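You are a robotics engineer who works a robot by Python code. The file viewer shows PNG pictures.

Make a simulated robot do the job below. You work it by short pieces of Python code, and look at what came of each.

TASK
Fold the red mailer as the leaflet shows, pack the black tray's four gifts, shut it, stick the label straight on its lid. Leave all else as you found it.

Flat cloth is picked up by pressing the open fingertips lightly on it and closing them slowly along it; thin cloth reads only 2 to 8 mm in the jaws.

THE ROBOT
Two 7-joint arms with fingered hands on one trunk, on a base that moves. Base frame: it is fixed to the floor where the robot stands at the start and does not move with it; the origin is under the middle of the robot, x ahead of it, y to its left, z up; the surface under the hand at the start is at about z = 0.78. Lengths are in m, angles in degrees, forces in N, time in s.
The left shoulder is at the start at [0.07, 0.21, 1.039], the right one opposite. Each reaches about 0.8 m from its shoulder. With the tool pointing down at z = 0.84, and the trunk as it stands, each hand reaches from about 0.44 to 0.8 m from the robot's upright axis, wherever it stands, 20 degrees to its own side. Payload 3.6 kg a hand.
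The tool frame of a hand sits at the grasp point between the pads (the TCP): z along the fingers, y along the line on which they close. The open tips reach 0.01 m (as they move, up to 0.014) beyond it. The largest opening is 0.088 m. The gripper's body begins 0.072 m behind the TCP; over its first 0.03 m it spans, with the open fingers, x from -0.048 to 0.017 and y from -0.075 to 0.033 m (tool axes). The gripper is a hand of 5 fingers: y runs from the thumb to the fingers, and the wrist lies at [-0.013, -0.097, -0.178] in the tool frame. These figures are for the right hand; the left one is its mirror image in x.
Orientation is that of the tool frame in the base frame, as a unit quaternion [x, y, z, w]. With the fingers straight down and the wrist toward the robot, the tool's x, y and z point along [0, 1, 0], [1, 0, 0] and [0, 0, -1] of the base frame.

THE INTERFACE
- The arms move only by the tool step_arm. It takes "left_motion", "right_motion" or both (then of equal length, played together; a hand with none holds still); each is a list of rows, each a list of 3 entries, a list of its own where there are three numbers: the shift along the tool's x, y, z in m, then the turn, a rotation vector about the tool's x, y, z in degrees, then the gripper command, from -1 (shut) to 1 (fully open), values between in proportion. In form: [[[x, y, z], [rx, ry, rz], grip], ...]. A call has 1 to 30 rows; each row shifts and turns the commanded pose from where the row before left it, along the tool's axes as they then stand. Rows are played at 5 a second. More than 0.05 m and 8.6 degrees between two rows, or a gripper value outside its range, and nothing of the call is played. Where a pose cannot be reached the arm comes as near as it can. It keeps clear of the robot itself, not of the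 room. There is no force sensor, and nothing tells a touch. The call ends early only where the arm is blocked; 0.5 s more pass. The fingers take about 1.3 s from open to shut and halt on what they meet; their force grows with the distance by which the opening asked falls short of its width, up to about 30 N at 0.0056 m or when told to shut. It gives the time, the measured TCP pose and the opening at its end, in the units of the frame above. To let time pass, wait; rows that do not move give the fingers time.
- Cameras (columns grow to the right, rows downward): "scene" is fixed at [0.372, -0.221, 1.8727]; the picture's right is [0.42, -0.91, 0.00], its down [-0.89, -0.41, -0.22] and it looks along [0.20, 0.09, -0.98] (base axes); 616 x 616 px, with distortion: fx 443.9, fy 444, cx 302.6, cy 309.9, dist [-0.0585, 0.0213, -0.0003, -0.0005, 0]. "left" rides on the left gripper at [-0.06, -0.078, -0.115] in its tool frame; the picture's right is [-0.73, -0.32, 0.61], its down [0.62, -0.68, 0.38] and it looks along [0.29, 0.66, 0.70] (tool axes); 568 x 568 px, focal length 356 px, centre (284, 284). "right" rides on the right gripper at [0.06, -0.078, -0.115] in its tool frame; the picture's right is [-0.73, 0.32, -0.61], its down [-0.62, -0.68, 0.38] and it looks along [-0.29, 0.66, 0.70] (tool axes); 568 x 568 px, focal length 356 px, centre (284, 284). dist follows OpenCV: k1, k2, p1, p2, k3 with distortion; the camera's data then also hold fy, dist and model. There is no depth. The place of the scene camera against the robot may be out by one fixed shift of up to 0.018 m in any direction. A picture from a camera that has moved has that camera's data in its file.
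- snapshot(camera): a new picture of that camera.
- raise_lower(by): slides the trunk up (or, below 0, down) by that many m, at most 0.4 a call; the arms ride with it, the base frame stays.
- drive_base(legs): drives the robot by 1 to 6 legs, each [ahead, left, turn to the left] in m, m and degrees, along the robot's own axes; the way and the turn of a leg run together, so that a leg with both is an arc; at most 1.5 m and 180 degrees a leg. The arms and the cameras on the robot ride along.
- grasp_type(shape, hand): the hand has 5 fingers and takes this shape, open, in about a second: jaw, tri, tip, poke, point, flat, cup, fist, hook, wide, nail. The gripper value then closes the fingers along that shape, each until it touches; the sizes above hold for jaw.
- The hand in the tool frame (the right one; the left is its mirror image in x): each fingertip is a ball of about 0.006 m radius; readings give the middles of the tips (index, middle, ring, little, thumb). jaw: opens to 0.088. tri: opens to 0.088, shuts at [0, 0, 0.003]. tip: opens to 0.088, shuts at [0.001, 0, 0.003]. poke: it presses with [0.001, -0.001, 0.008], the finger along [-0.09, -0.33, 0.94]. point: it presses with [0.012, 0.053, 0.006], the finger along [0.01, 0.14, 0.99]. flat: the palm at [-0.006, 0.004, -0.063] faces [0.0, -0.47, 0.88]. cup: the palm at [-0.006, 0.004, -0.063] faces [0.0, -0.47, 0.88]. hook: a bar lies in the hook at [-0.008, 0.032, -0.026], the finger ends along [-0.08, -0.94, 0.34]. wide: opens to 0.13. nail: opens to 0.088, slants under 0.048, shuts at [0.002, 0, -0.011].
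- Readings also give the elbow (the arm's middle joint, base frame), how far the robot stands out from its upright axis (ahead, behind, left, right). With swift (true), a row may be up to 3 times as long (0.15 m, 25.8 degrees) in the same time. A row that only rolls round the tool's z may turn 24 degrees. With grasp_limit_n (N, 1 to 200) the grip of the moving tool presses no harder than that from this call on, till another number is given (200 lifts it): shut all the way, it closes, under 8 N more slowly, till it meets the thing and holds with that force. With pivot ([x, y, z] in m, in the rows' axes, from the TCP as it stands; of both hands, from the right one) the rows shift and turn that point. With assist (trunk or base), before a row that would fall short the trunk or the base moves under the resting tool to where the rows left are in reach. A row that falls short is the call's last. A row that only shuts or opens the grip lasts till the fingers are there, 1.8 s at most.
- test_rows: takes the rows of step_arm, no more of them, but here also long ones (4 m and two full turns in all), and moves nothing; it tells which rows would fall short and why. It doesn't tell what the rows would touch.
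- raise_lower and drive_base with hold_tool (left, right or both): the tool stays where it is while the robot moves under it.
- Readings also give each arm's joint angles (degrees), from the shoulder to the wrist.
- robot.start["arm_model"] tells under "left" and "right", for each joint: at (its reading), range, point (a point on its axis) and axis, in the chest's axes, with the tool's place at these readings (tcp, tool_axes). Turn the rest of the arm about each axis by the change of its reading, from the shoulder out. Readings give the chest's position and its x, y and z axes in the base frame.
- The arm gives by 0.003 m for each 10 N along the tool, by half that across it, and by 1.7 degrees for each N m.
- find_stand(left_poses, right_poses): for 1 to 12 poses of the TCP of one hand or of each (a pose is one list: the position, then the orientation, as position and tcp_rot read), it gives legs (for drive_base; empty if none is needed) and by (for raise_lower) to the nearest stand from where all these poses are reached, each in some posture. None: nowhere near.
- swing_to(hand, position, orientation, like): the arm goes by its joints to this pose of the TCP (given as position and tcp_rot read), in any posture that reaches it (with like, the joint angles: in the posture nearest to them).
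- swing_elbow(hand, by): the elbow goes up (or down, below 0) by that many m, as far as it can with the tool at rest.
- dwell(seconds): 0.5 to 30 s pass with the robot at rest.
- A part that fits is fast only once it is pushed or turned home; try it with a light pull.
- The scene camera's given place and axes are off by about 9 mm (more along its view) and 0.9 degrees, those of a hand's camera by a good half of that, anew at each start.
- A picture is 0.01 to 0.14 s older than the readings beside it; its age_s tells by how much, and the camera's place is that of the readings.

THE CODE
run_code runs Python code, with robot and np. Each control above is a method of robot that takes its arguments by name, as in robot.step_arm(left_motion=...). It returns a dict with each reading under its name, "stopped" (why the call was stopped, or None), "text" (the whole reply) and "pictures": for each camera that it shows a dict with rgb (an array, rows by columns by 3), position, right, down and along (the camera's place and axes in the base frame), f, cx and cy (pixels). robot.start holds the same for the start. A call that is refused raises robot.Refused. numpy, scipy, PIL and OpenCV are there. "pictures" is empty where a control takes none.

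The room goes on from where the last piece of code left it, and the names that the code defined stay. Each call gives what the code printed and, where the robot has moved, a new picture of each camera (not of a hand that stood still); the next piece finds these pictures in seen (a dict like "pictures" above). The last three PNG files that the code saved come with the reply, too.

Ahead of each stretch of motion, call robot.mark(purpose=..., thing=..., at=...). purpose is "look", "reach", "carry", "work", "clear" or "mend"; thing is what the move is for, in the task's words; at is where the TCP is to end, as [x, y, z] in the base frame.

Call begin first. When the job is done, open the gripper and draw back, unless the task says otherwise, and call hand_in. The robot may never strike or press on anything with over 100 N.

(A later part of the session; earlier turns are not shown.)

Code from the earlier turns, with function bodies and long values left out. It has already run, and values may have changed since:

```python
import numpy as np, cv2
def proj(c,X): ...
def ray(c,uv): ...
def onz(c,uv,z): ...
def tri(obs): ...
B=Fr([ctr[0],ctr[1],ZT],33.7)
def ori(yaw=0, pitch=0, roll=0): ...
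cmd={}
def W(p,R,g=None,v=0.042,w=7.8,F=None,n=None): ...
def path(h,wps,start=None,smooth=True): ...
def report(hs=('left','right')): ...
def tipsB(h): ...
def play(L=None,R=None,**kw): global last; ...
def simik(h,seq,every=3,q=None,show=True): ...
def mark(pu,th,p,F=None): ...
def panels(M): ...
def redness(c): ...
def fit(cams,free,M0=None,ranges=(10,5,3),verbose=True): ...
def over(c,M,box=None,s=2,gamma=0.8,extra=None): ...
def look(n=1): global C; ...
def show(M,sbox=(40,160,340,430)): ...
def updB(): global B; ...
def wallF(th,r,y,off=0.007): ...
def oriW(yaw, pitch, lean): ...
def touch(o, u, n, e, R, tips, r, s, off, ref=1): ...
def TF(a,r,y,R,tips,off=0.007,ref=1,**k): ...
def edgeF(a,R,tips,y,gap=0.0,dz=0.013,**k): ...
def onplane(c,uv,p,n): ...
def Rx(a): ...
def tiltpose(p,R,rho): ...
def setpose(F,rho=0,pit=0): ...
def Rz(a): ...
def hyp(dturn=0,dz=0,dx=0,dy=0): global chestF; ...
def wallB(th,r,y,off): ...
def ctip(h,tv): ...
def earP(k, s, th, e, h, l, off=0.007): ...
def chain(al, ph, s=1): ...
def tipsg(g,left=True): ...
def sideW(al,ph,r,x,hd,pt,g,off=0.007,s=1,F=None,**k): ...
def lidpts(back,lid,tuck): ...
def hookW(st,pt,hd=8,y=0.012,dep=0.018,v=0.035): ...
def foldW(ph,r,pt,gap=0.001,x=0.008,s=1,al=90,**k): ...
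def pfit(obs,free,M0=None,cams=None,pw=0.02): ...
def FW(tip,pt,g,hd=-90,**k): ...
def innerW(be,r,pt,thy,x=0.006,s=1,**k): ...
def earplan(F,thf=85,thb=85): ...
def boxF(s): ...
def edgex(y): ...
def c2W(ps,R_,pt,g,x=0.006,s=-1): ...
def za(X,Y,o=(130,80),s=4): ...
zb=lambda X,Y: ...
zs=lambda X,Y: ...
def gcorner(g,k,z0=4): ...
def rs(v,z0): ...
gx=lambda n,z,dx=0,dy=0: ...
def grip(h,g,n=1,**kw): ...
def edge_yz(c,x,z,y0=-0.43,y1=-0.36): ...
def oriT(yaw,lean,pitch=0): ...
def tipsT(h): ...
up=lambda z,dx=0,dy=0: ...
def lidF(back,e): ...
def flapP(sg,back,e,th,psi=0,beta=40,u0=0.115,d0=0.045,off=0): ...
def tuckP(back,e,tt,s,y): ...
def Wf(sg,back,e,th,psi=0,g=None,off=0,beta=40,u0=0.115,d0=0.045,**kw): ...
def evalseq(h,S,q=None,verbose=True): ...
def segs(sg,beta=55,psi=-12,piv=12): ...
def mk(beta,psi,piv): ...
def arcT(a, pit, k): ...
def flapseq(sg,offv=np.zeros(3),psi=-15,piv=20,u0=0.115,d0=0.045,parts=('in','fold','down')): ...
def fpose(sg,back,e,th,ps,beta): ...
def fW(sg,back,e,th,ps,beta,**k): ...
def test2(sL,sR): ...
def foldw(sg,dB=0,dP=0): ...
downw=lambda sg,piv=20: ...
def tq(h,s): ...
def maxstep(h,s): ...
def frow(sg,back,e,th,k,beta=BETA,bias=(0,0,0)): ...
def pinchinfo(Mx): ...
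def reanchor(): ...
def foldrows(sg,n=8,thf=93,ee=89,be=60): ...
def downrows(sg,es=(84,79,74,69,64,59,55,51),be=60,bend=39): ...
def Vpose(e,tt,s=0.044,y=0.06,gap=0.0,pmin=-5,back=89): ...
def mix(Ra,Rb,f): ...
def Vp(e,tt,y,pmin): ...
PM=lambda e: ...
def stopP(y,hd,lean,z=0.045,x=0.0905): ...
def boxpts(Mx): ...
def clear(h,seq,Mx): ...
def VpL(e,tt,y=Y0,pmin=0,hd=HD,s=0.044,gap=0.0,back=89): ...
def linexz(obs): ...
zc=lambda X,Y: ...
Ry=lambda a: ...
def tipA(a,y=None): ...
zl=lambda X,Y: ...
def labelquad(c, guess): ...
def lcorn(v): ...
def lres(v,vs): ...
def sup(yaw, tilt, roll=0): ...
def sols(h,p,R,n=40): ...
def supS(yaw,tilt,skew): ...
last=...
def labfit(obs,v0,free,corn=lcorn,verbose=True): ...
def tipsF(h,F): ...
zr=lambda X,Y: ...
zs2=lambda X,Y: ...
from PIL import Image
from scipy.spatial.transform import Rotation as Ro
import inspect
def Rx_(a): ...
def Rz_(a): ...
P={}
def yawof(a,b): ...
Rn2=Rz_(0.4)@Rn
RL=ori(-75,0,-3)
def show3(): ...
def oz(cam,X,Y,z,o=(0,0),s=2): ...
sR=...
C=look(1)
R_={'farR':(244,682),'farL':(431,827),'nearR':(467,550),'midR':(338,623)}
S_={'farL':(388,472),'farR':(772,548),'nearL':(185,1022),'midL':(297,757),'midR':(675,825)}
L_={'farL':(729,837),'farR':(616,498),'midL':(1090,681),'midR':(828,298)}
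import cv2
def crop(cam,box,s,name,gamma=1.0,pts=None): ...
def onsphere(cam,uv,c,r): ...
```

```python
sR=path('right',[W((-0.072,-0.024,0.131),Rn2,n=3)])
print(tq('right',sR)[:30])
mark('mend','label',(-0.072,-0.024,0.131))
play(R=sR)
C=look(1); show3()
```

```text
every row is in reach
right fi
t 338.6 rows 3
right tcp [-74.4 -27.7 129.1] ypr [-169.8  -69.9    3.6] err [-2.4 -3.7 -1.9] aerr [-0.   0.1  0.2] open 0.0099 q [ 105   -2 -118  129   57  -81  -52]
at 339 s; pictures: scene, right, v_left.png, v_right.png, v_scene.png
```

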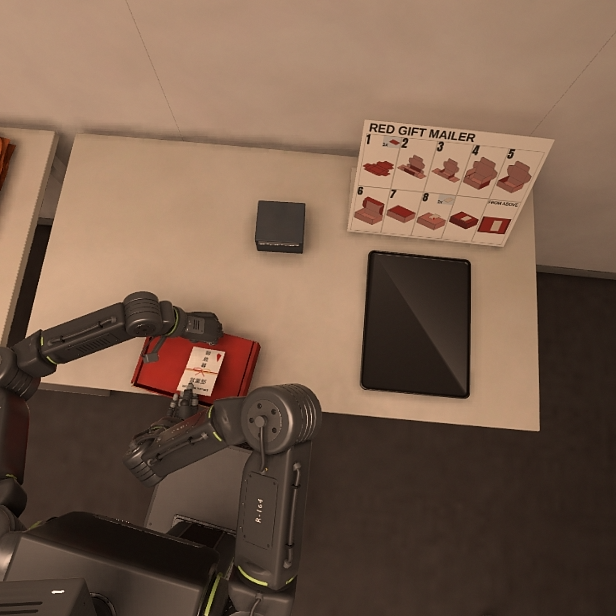

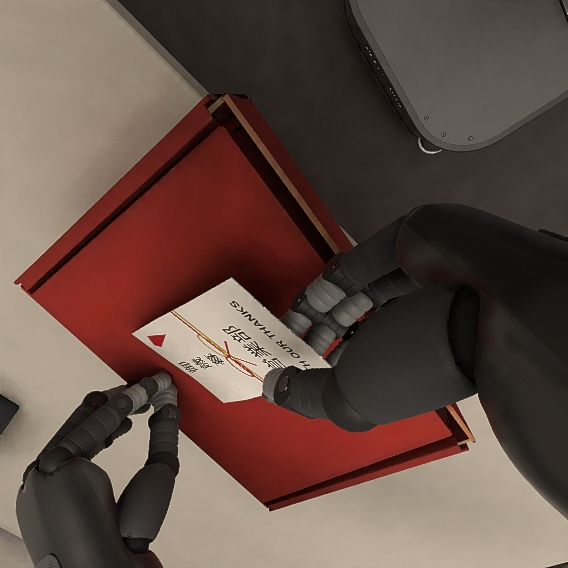

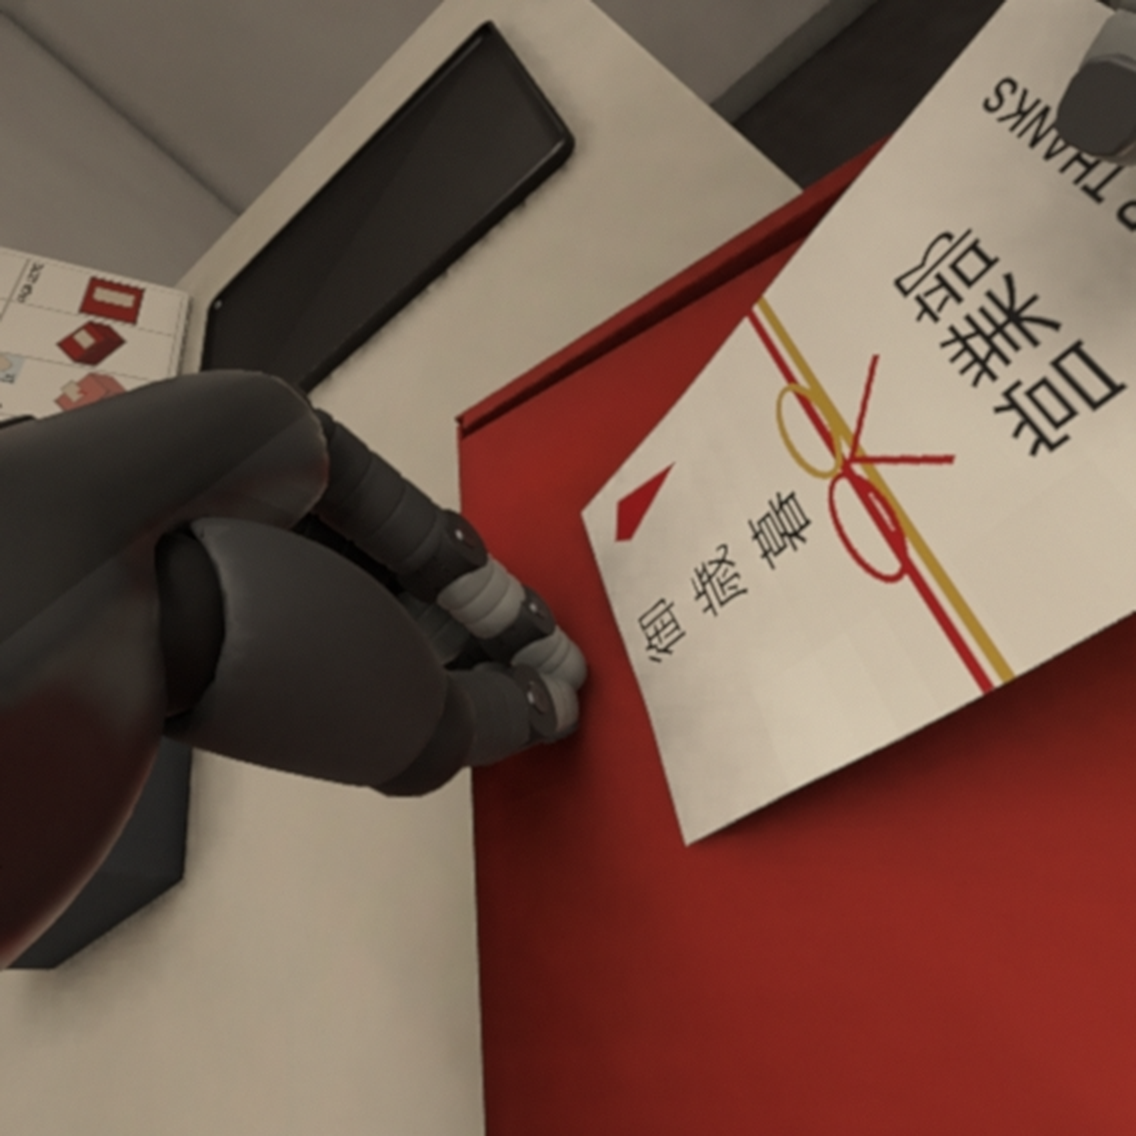

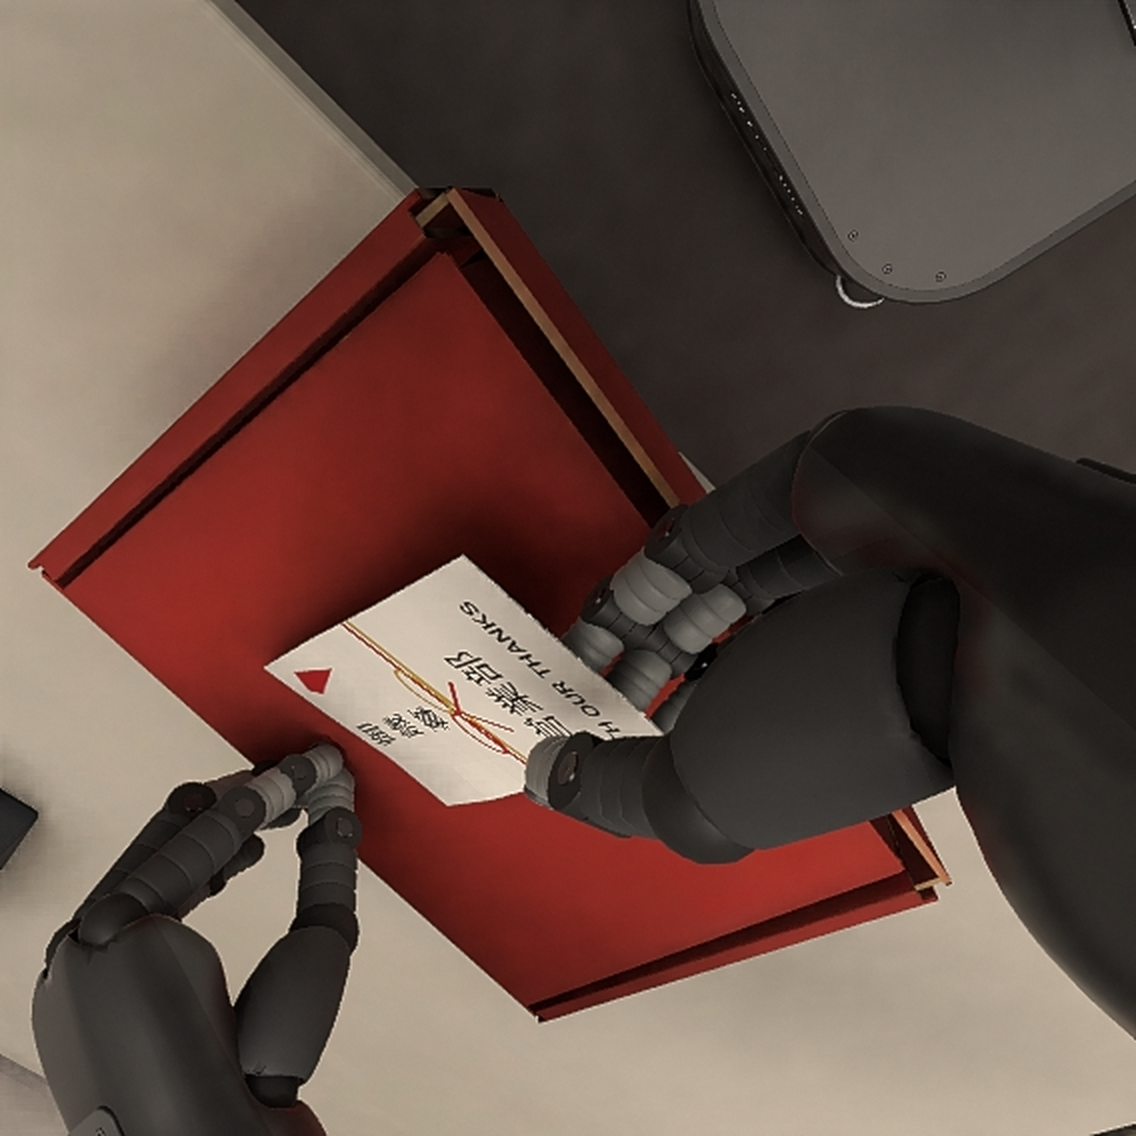

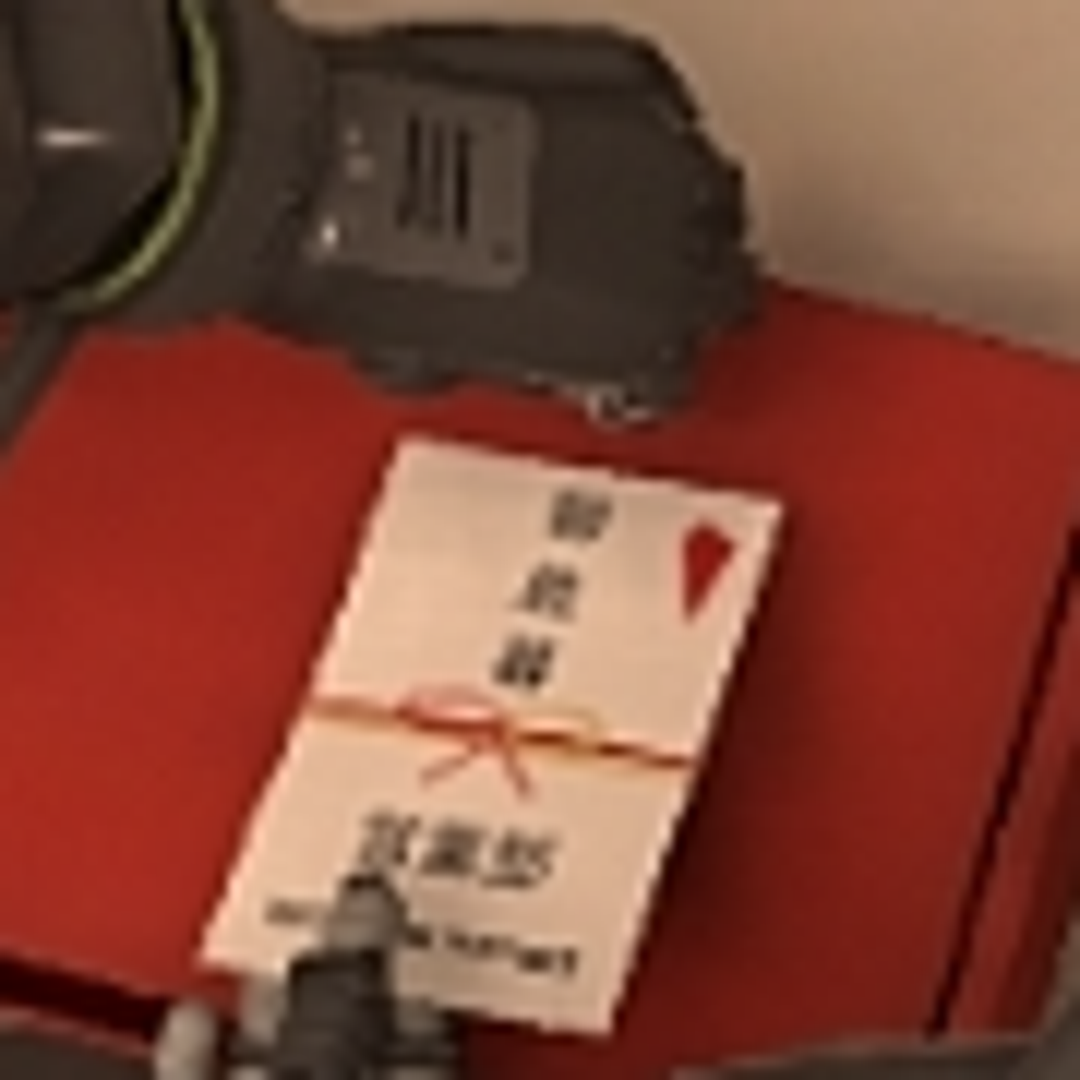

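```python
def labmeas(R_,S_,L_,so=(160,310)):
    for k in ('farR','farL','midR','midL','nearR','nearL'):
        obs=[]
        if k in R_: obs.append((C['right'],za(*R_[k],(0,0),2)))
        if k in S_: obs.append((C['scene'],za(*S_[k],so,12)))
        if k in L_: obs.append((C['left'],za(*L_[k],(0,0),2)))
        if len(obs)<2: continue
        r=tri(obs); P[k]=B.l(r[0])*1000
        print(k,np.round(P[k],1),np.round(r[1],1).tolist())
labmeas({'farR':(264,667),'farL':(448,805),'nearR':(462,556),'midR':(342,622)},
        {'farL':(400,433),'farR':(786,499),'nearL':(196,965),'nearR':(609,1035),'midL':(307,706),'midR':(693,763)},
        {'farL':(687,846),'farR':(580,514),'midL':(1000,686),'midR':(756,305)})
print('nearL',onsphere('scene',za(196,965,(160,310),12),P['midL'],56.5))
print('R',yawof('nearR','farR'),'L',yawof('midL','farL'),'far',yawof('farR','farL'),'mid',yawof('midR','midL'))
print(tipsB('right'))
```

```text
farR [ 27.8 -61.4  83.5] [[-0.9, -0.5], [-0.2, 0.2], [-0.4, 0.8]]
farL [20.3 14.9 77.8] [[-0.5, -0.4], [-0.1, 0.3], [-1.3, 1.6]]
midR [-26.6 -64.6 108.1] [[-0.5, 0.1], [-0.2, 0.7], [-3.3, 2.4]]
midL [-35.   10.2  98. ] [[-0.2, 0.4], [-4.5, 1.1]]
nearR [-76.  -67.7 128.2] [[-1.6, -2.0], [-0.4, -0.1]]
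nearL [[-85.5  21.2  75. ]
 [-84.1   7.2 125.8]]
R (np.float64(3.4986414645382324), np.float64(113.14092465085588)) L (np.float64(4.861098717681034), np.float64(59.151422326016444)) far (np.float64(95.58513367580372), np.float64(76.84581224112345)) mid (np.float64(96.43868385923417), np.float64(75.93160172382512))
[[-74.2 -33.2 116.8]
 [-77.6 -19.9 116.2]
 [-81.9  -6.8 116.6]
 [-94.1   5.  116.6]
 [-67.1 -25.9 140. ]]
at 339 s; pictures: none, as the robot has not moved
```

```python
p0=np.array([-0.072,-0.024,0.131])
p1=p0+np.array([0.0190,0.0,-0.0135])
piv=np.array([0.046,0.016,0.078])+np.array([0.0025,0.003,0])
def about(p,a): q=Rz_(a)@(p-piv)+piv; return q
p2=about(p1,-6.0); Rn3=Rz_(-6.0)@Rn2
print(p1,p2)
sR=path('right',[W(p0+np.array([0.002,0,-0.001]),Rn2,n=1),W(p1,Rn2,n=4),W(p2,Rn3,n=3)],smooth=False)
sL=path('left',[W((0.043,-0.022,0.102),RL,n=1),W((0.042,-0.022,0.112),RL,n=1),W((0.036,-0.022,0.114),RL,n=6)],smooth=False)
print(len(sL),len(sR),test2(sL,sR)[:30]); simik('right',sR,2)
```

```text
[-0.053  -0.024   0.1175] [-0.0569 -0.0132  0.1175]
8 8 every row is in reach
left fin
0 [ 112.   -6. -122.  128.   60.  -73.  -48.] e0.0 a0.0 m8 elb [ -89. -218.  467.] wr [-206.  -25.  281.]
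2 [ 113.   -7. -124.  126.   59.  -69.  -48.] e0.0 a0.0 m11 elb [ -92. -213.  473.] wr [-197.  -25.  275.]
4 [ 112.   -6. -125.  125.   58.  -69.  -49.] e0.0 a0.0 m12 elb [ -89. -216.  466.] wr [-189.  -25.  268.]
6 [ 112.   -9. -124.  122.   62.  -70.  -46.] e0.0 a0.0 m11 elb [ -93. -200.  467.] wr [-191.   -9.  268.]
7 [ 112.  -11. -124.  121.   64.  -70.  -45.] e0.0 a0.0 m10 elb [ -95. -192.  467.] wr [-192.   -0.  268.]
min margin 8.1 bad 0
at 339 s; pictures: scene
```

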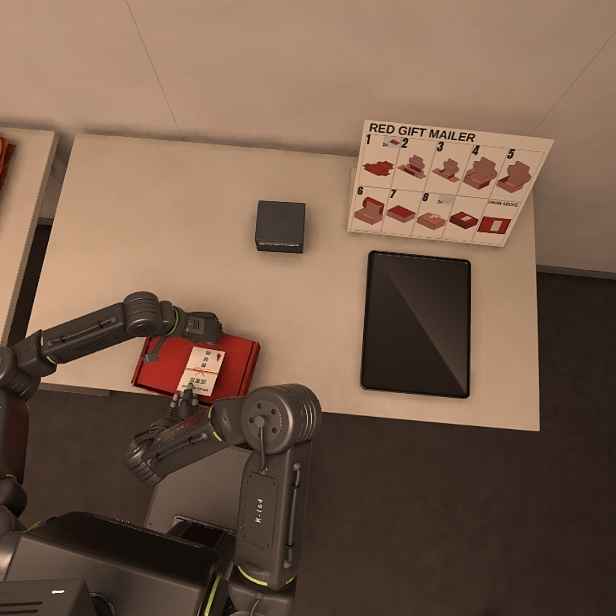

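```python
mark('mend','label',p2)
play(L=sL,R=sR)
C=look(1); show3()
```

```text
t 340.8 rows 8
left tcp [ 34.3 -21.1 116.1] ypr [-74.7   0.1  -3.1] err [-1.7  0.9  2.1] aerr [-0.2  0.   0.3] open 0.0002 q [ 61  37 -65 103  82 -66 -17]
right tcp [-58.  -14.6 115.5] ypr [-175.9  -70.1    3.7] err [-1.  -1.5 -2. ] aerr [ 0.  -0.1  0.1] open 0.0099 q [ 103   -5 -118  122   59  -81  -50]
at 341 s; pictures: scene, right, left, v_left.png, v_right.png, v_scene.png
```

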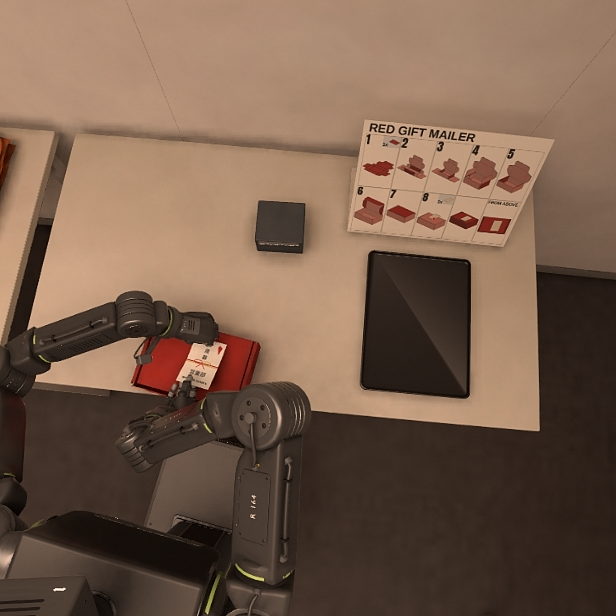

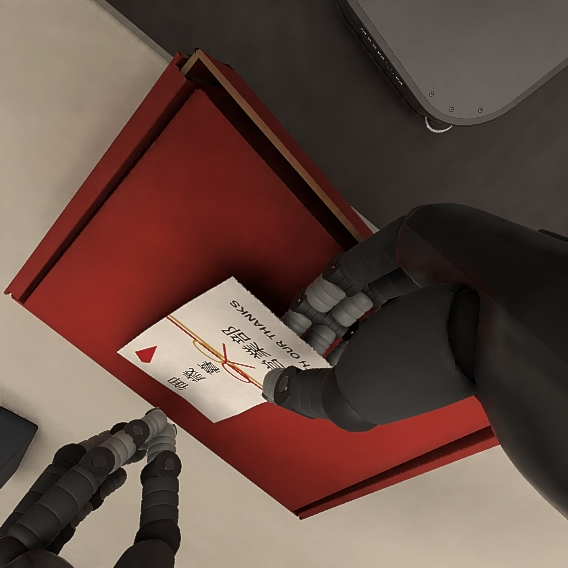

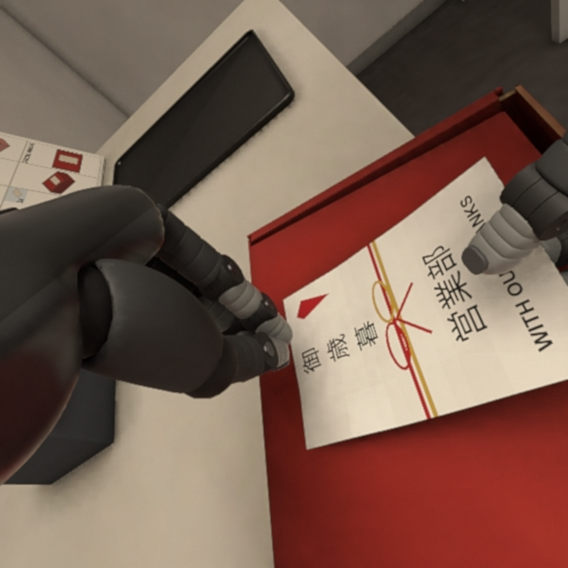

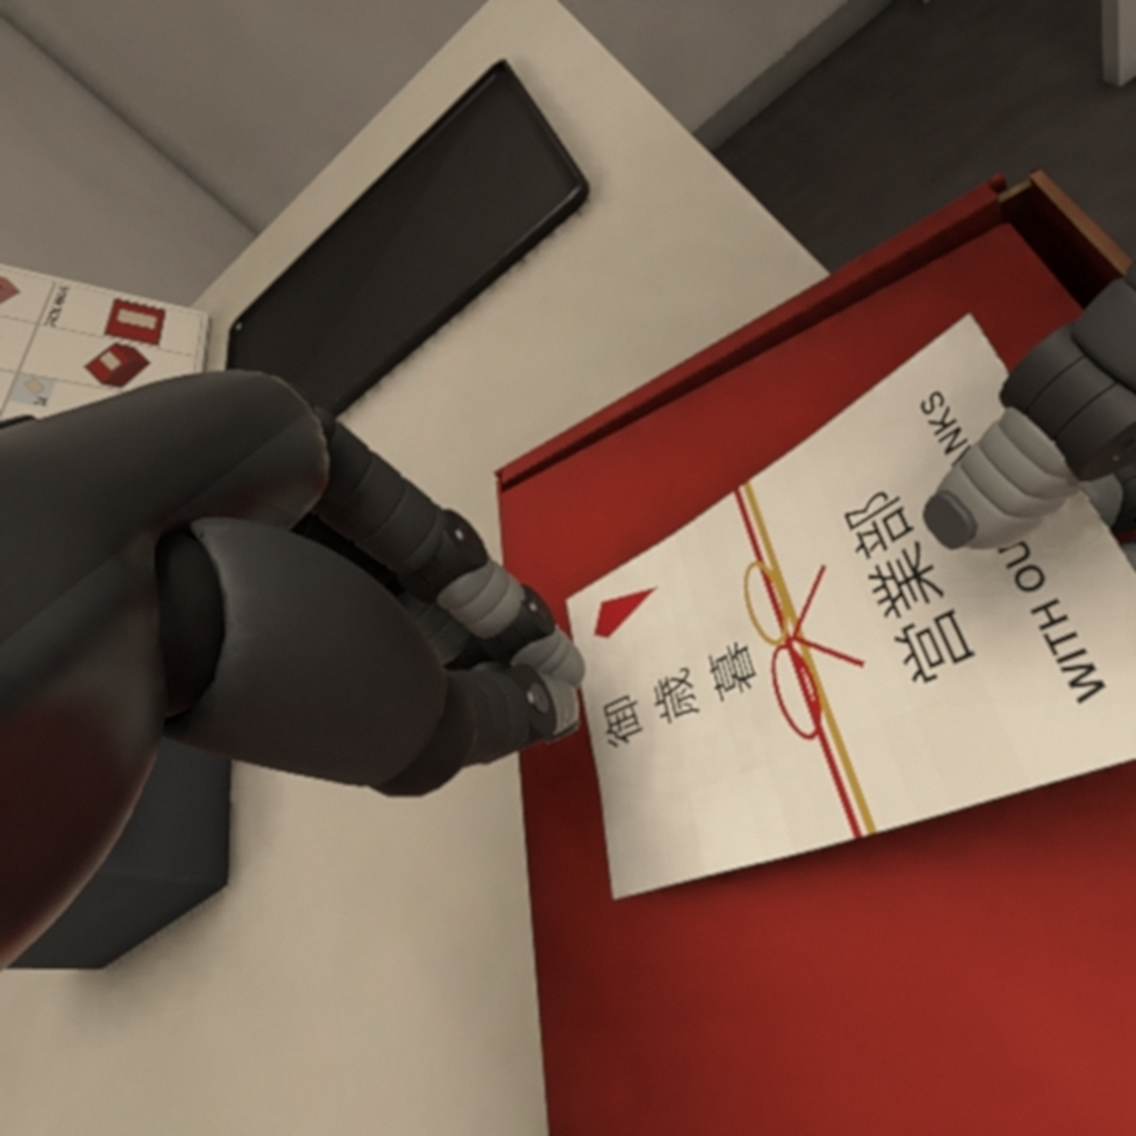

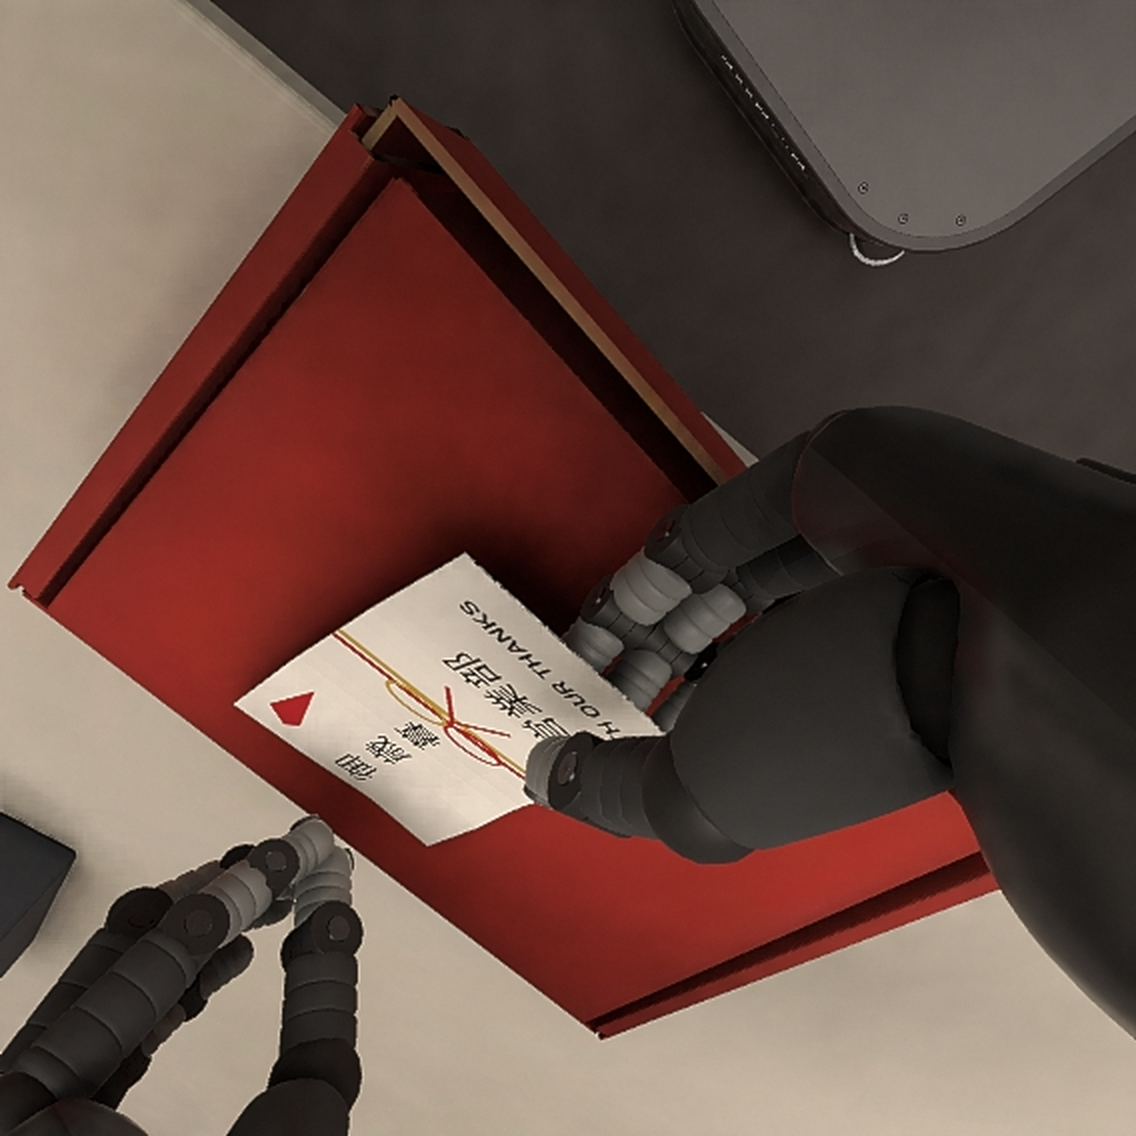

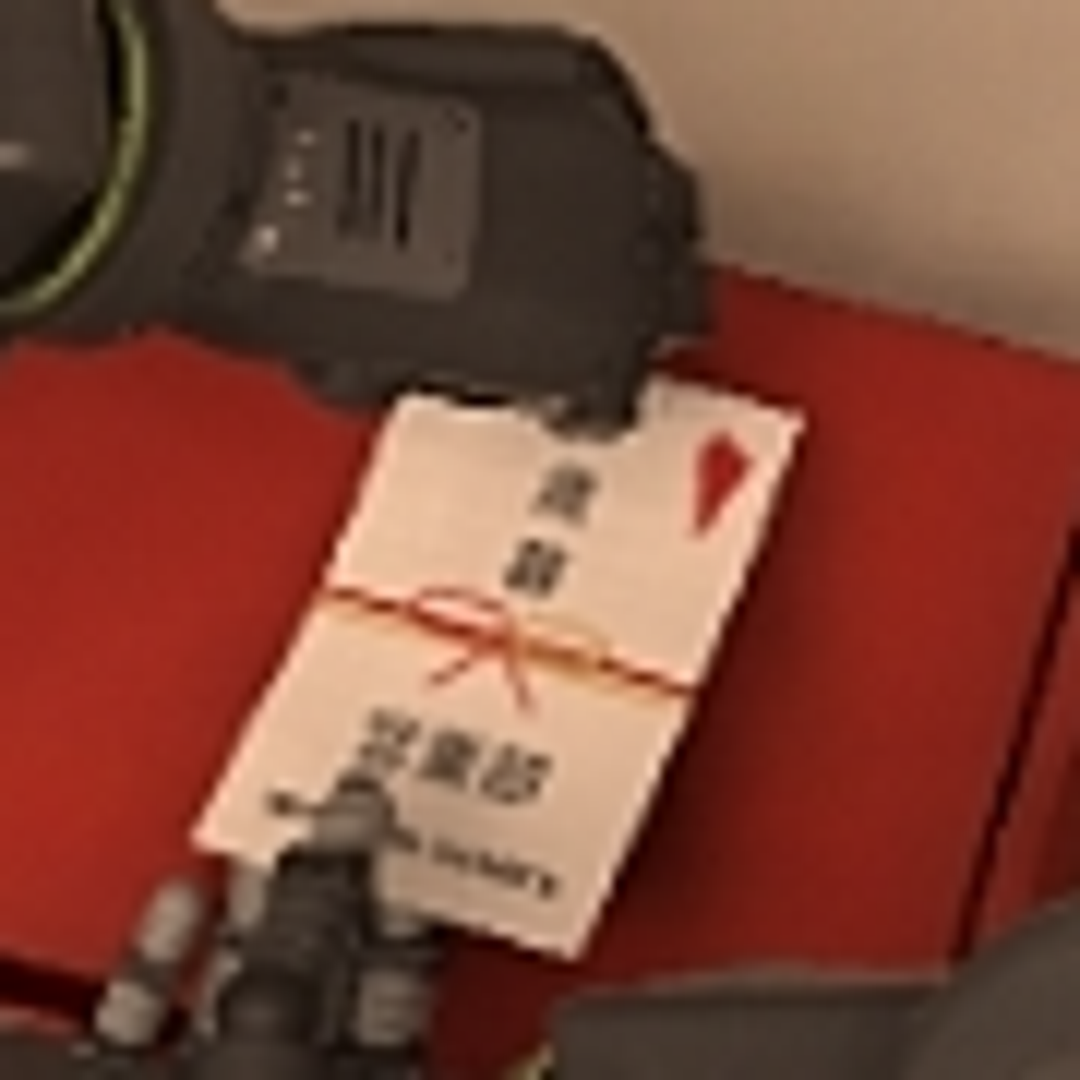

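```python
labmeas({'farR':(234,704),'farL':(427,846),'nearR':(465,553),'midR':(334,633)},
        {'farR':(808,414),'nearL':(188,843),'nearR':(573,960),'midL':(323,590),'midR':(697,693)},
        {'farL':(614,899),'farR':(566,600),'midL':(867,834),'midR':(743,485),'nearR':(970,314)})
print('nearL',onsphere('scene',za(188,843,(160,310),12),P['midL'],56.5))
print('R',yawof('nearR','farR'),'L',yawof('midL','farL'),'far',yawof('farR','farL'),'mid',yawof('midR','midL'))
print(tipsB('right'))
for nm,cam,X,Y,z in [('lidBR','right',50,611,.078),('lidBL','right',594,1024,.078),('lidFR','right',400,177,.0735),
   ('lidB1','left',524,800,.078),('lidB2','left',549,1130,.078),('lidBR','left',499,490,.078),('lidFR','left',1007,222,.0735)]:
    print(nm,cam,np.round(oz(cam,X,Y,z),1))
```

```text
farR [ 44.8 -60.5  83. ] [[-2.2, 0.1], [-0.2, 0.1], [1.2, 1.1]]
farL [45.2 16.5 78.4] [[-1.1, 0.4], [1.5, 0.7]]
midR [-13.4 -59.   97.1] [[-2.4, -0.3], [-0.3, 0.5], [-1.0, 2.2]]
midL [-12.7  17.1  86.3] [[0.0, 0.3], [-1.6, 1.0]]
nearR [-66.  -56.2 116.5] [[-3.0, 1.4], [-0.0, 0.4], [1.4, 1.8]]
nearL [[-64.2  31.9  68.4]
 [-64.   20.1 109.8]]
R (np.float64(-2.183420860651208), np.float64(115.80982489624658)) L (np.float64(-0.5481622614182994), np.float64(58.42511525799501)) far (np.float64(89.70414343145099), np.float64(77.11204313818986)) mid (np.float64(89.4283853955687), np.float64(76.79737967791101))
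[[-58.3 -20.1 103.2]
 [-60.4  -6.5 102.6]
 [-63.2   7.  103. ]
 [-74.1  20.  102.9]
 [-50.6 -13.6 126.4]]
lidBR right [  67.5 -114.5   78. ]
lidBL right [ 62.3 118.9  78. ]
lidFR right [ -94.2 -115.8   73.5]
lidB1 left [ 69.  -12.3  78. ]
lidB2 left [69.2 56.1 78. ]
lidBR left [  69.5 -119.6   78. ]
lidFR left [ -93.1 -117.8   73.5]
at 341 s; pictures: none, as the robot has not moved
```

```python
def Ry_(a): return Ro.from_euler('y',a,degrees=True).as_matrix()
pm=np.array([-0.058,-0.0146,0.1155]); pc=B.l(cmd['right'][0]); e=pm-pc
H0=np.array([-0.0315,-0.020,0.0973]); H1=np.array([-0.0305,-0.0207,0.0785])
def poseH(f,pitch=30,H=None):
    D=Ry_(pitch*f)@Rz_(0.8*f)@Rx_(7*f)
    Hh=H0+(H1-H0)*f if H is None else H
    return Hh+D@(pm-H0)-e, D@Rn3
wps=[W(*poseH(f),n=1) for f in np.linspace(0,1,8)[1:]]
sR=path('right',wps,smooth=False)
pE,RE=poseH(1)
print(np.round(pE*1000,1), np.round(RE,2))
tt=np.array(last['right_fingertips'])
print(np.round((pE+e+tt@RE.T)*1000,1))
print(tq('right',sR)[:60]); simik('right',sR,2)
for hd in (-90,-100):
    RL2=ori(hd,0,-3)
    sL=path('left',[W((0.030,-0.022,0.112),RL2,n=7),W((0.022,-0.022,0.095),RL2,n=1),W((0.022,-0.022,0.081),RL2,n=2)],smooth=False)
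    print(hd,tq('left',sL)[:60]); simik('left',sL,3)
    print(test2(sL,sR+[sR[-1]]*3)[:200])
```

```text
[-43.1 -16.5 110. ] [[ 0.04 -0.76  0.65]
 [-0.99  0.03  0.1 ]
 [-0.09 -0.65 -0.76]]
[[-50.8 -21.8  97. ]
 [-52.2  -8.3  99. ]
 [-53.8   5.  102.3]
 [-62.6  17.8 109.1]
 [-32.2 -18.1 113.7]]
every row is in reach
right fingertips at the last pose, as 
0 [ 108.   -5. -120.  120.   65.  -73.  -52.] e0.0 a0.0 m8 elb [ -81. -223.  445.] wr [-179.   -4.  278.]
2 [ 108.    0. -118.  118.   72.  -66.  -60.] e0.0 a0.0 m15 elb [ -78. -248.  448.] wr [-150.  -10.  293.]
4 [ 106.    5. -116.  115.   81.  -62.  -71.] e0.0 a0.0 m18 elb [ -74. -273.  438.] wr [-118.  -17.  303.]
6 [ 103.    9. -113.  110.   90.  -61.  -81.] e0.0 a0.0 m19 elb [ -72. -293.  424.] wr [-85. -24. 309.]
min margin 8.5 bad 0
-90 every row is in reach
left fingertips at the last pose, as n
0 [ 64.  36. -69. 100.  85. -64. -21.] e0.0 a0.0 m16 elb [-143.  308.  259.] wr [ 35.  77. 291.]
3 [ 69.  37. -76.  98.  93. -62. -29.] e0.0 a0.0 m19 elb [-135.  308.  280.] wr [ 43.  77. 290.]
6 [ 73.  36. -81.  96. 100. -61. -38.] e0.0 a0.0 m19 elb [-128.  305.  293.] wr [ 52.  75. 289.]
9 [ 71.  37. -84.  96.  99. -57. -39.] e0.0 a0.0 m23 elb [-133.  307.  284.] wr [ 44.  75. 258.]
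min margin 16.8 bad 0
every row is in reach
left fingertips at the last pose, as now bent (base frame): [[0.408, 0.01, 0.861], [0.421, 0.015, 0.862], [0.435, 0.015, 0.863], [0.449, 0.016, 0.872], [0.412, 0.018, 0.862]]
rig
-100 every row is in reach
left fingertips at the last pose, as n
0 [ 64.  36. -69. 100.  87. -64. -23.] e0.0 a0.0 m16 elb [-142.  307.  261.] wr [ 37.  77. 291.]
3 [ 71.  36. -77.  95.  98. -63. -37.] e0.0 a0.0 m17 elb [-130.  303.  285.] wr [ 53.  75. 290.]
6 [ 76.  34. -84.  91. 108. -65. -50.] e0.0 a0.0 m16 elb [-119.  294.  304.] wr [ 68.  70. 289.]
9 [ 74.  34. -87.  91. 107. -61. -52.] e0.0 a0.0 m20 elb [-122.  295.  293.] wr [ 60.  70. 258.]
min margin 16.2 bad 0
every row is in reach
left fingertips at the last pose, as now bent (base frame): [[0.408, 0.011, 0.861], [0.421, 0.013, 0.862], [0.435, 0.011, 0.863], [0.448, 0.01, 0.872], [0.413, 0.018, 0.862]]
rig
at 341 s; pictures: scene
```

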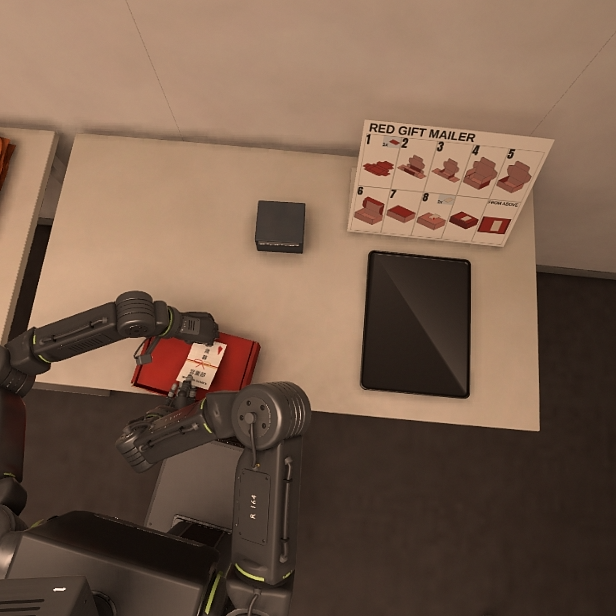

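```python
RL2=ori(-100,0,-3)
sL=path('left',[W((0.033,-0.022,0.113),RL2,n=4),W((0.029,-0.022,0.104),RL2,n=3)],smooth=False)
print(len(sL),len(sR),test2(sL,sR)[:30])
mark('mend','label',pE)
play(L=sL,R=sR)
C=look(1); show3()
```

```text
7 7 every row is in reach
left fin
t 342.7 rows 7
left tcp [ 28.1 -20.8 104.8] ypr [-100.     0.1   -3.2] err [-0.9  1.2  0.8] aerr [-0.1  0.2 -0. ] open 0.0002 q [ 70  34 -77  92 102 -68 -49]
right tcp [-43.  -19.4 106.9] ypr [-177.4  -40.5   -5.4] err [ 0.1 -2.9 -3.1] aerr [ 0.2 -0.1  0.1] open 0.0099 q [ 100   10 -111  112   88  -64  -81]
at 343 s; pictures: scene, right, left, v_left.png, v_right.png, v_scene.png
```

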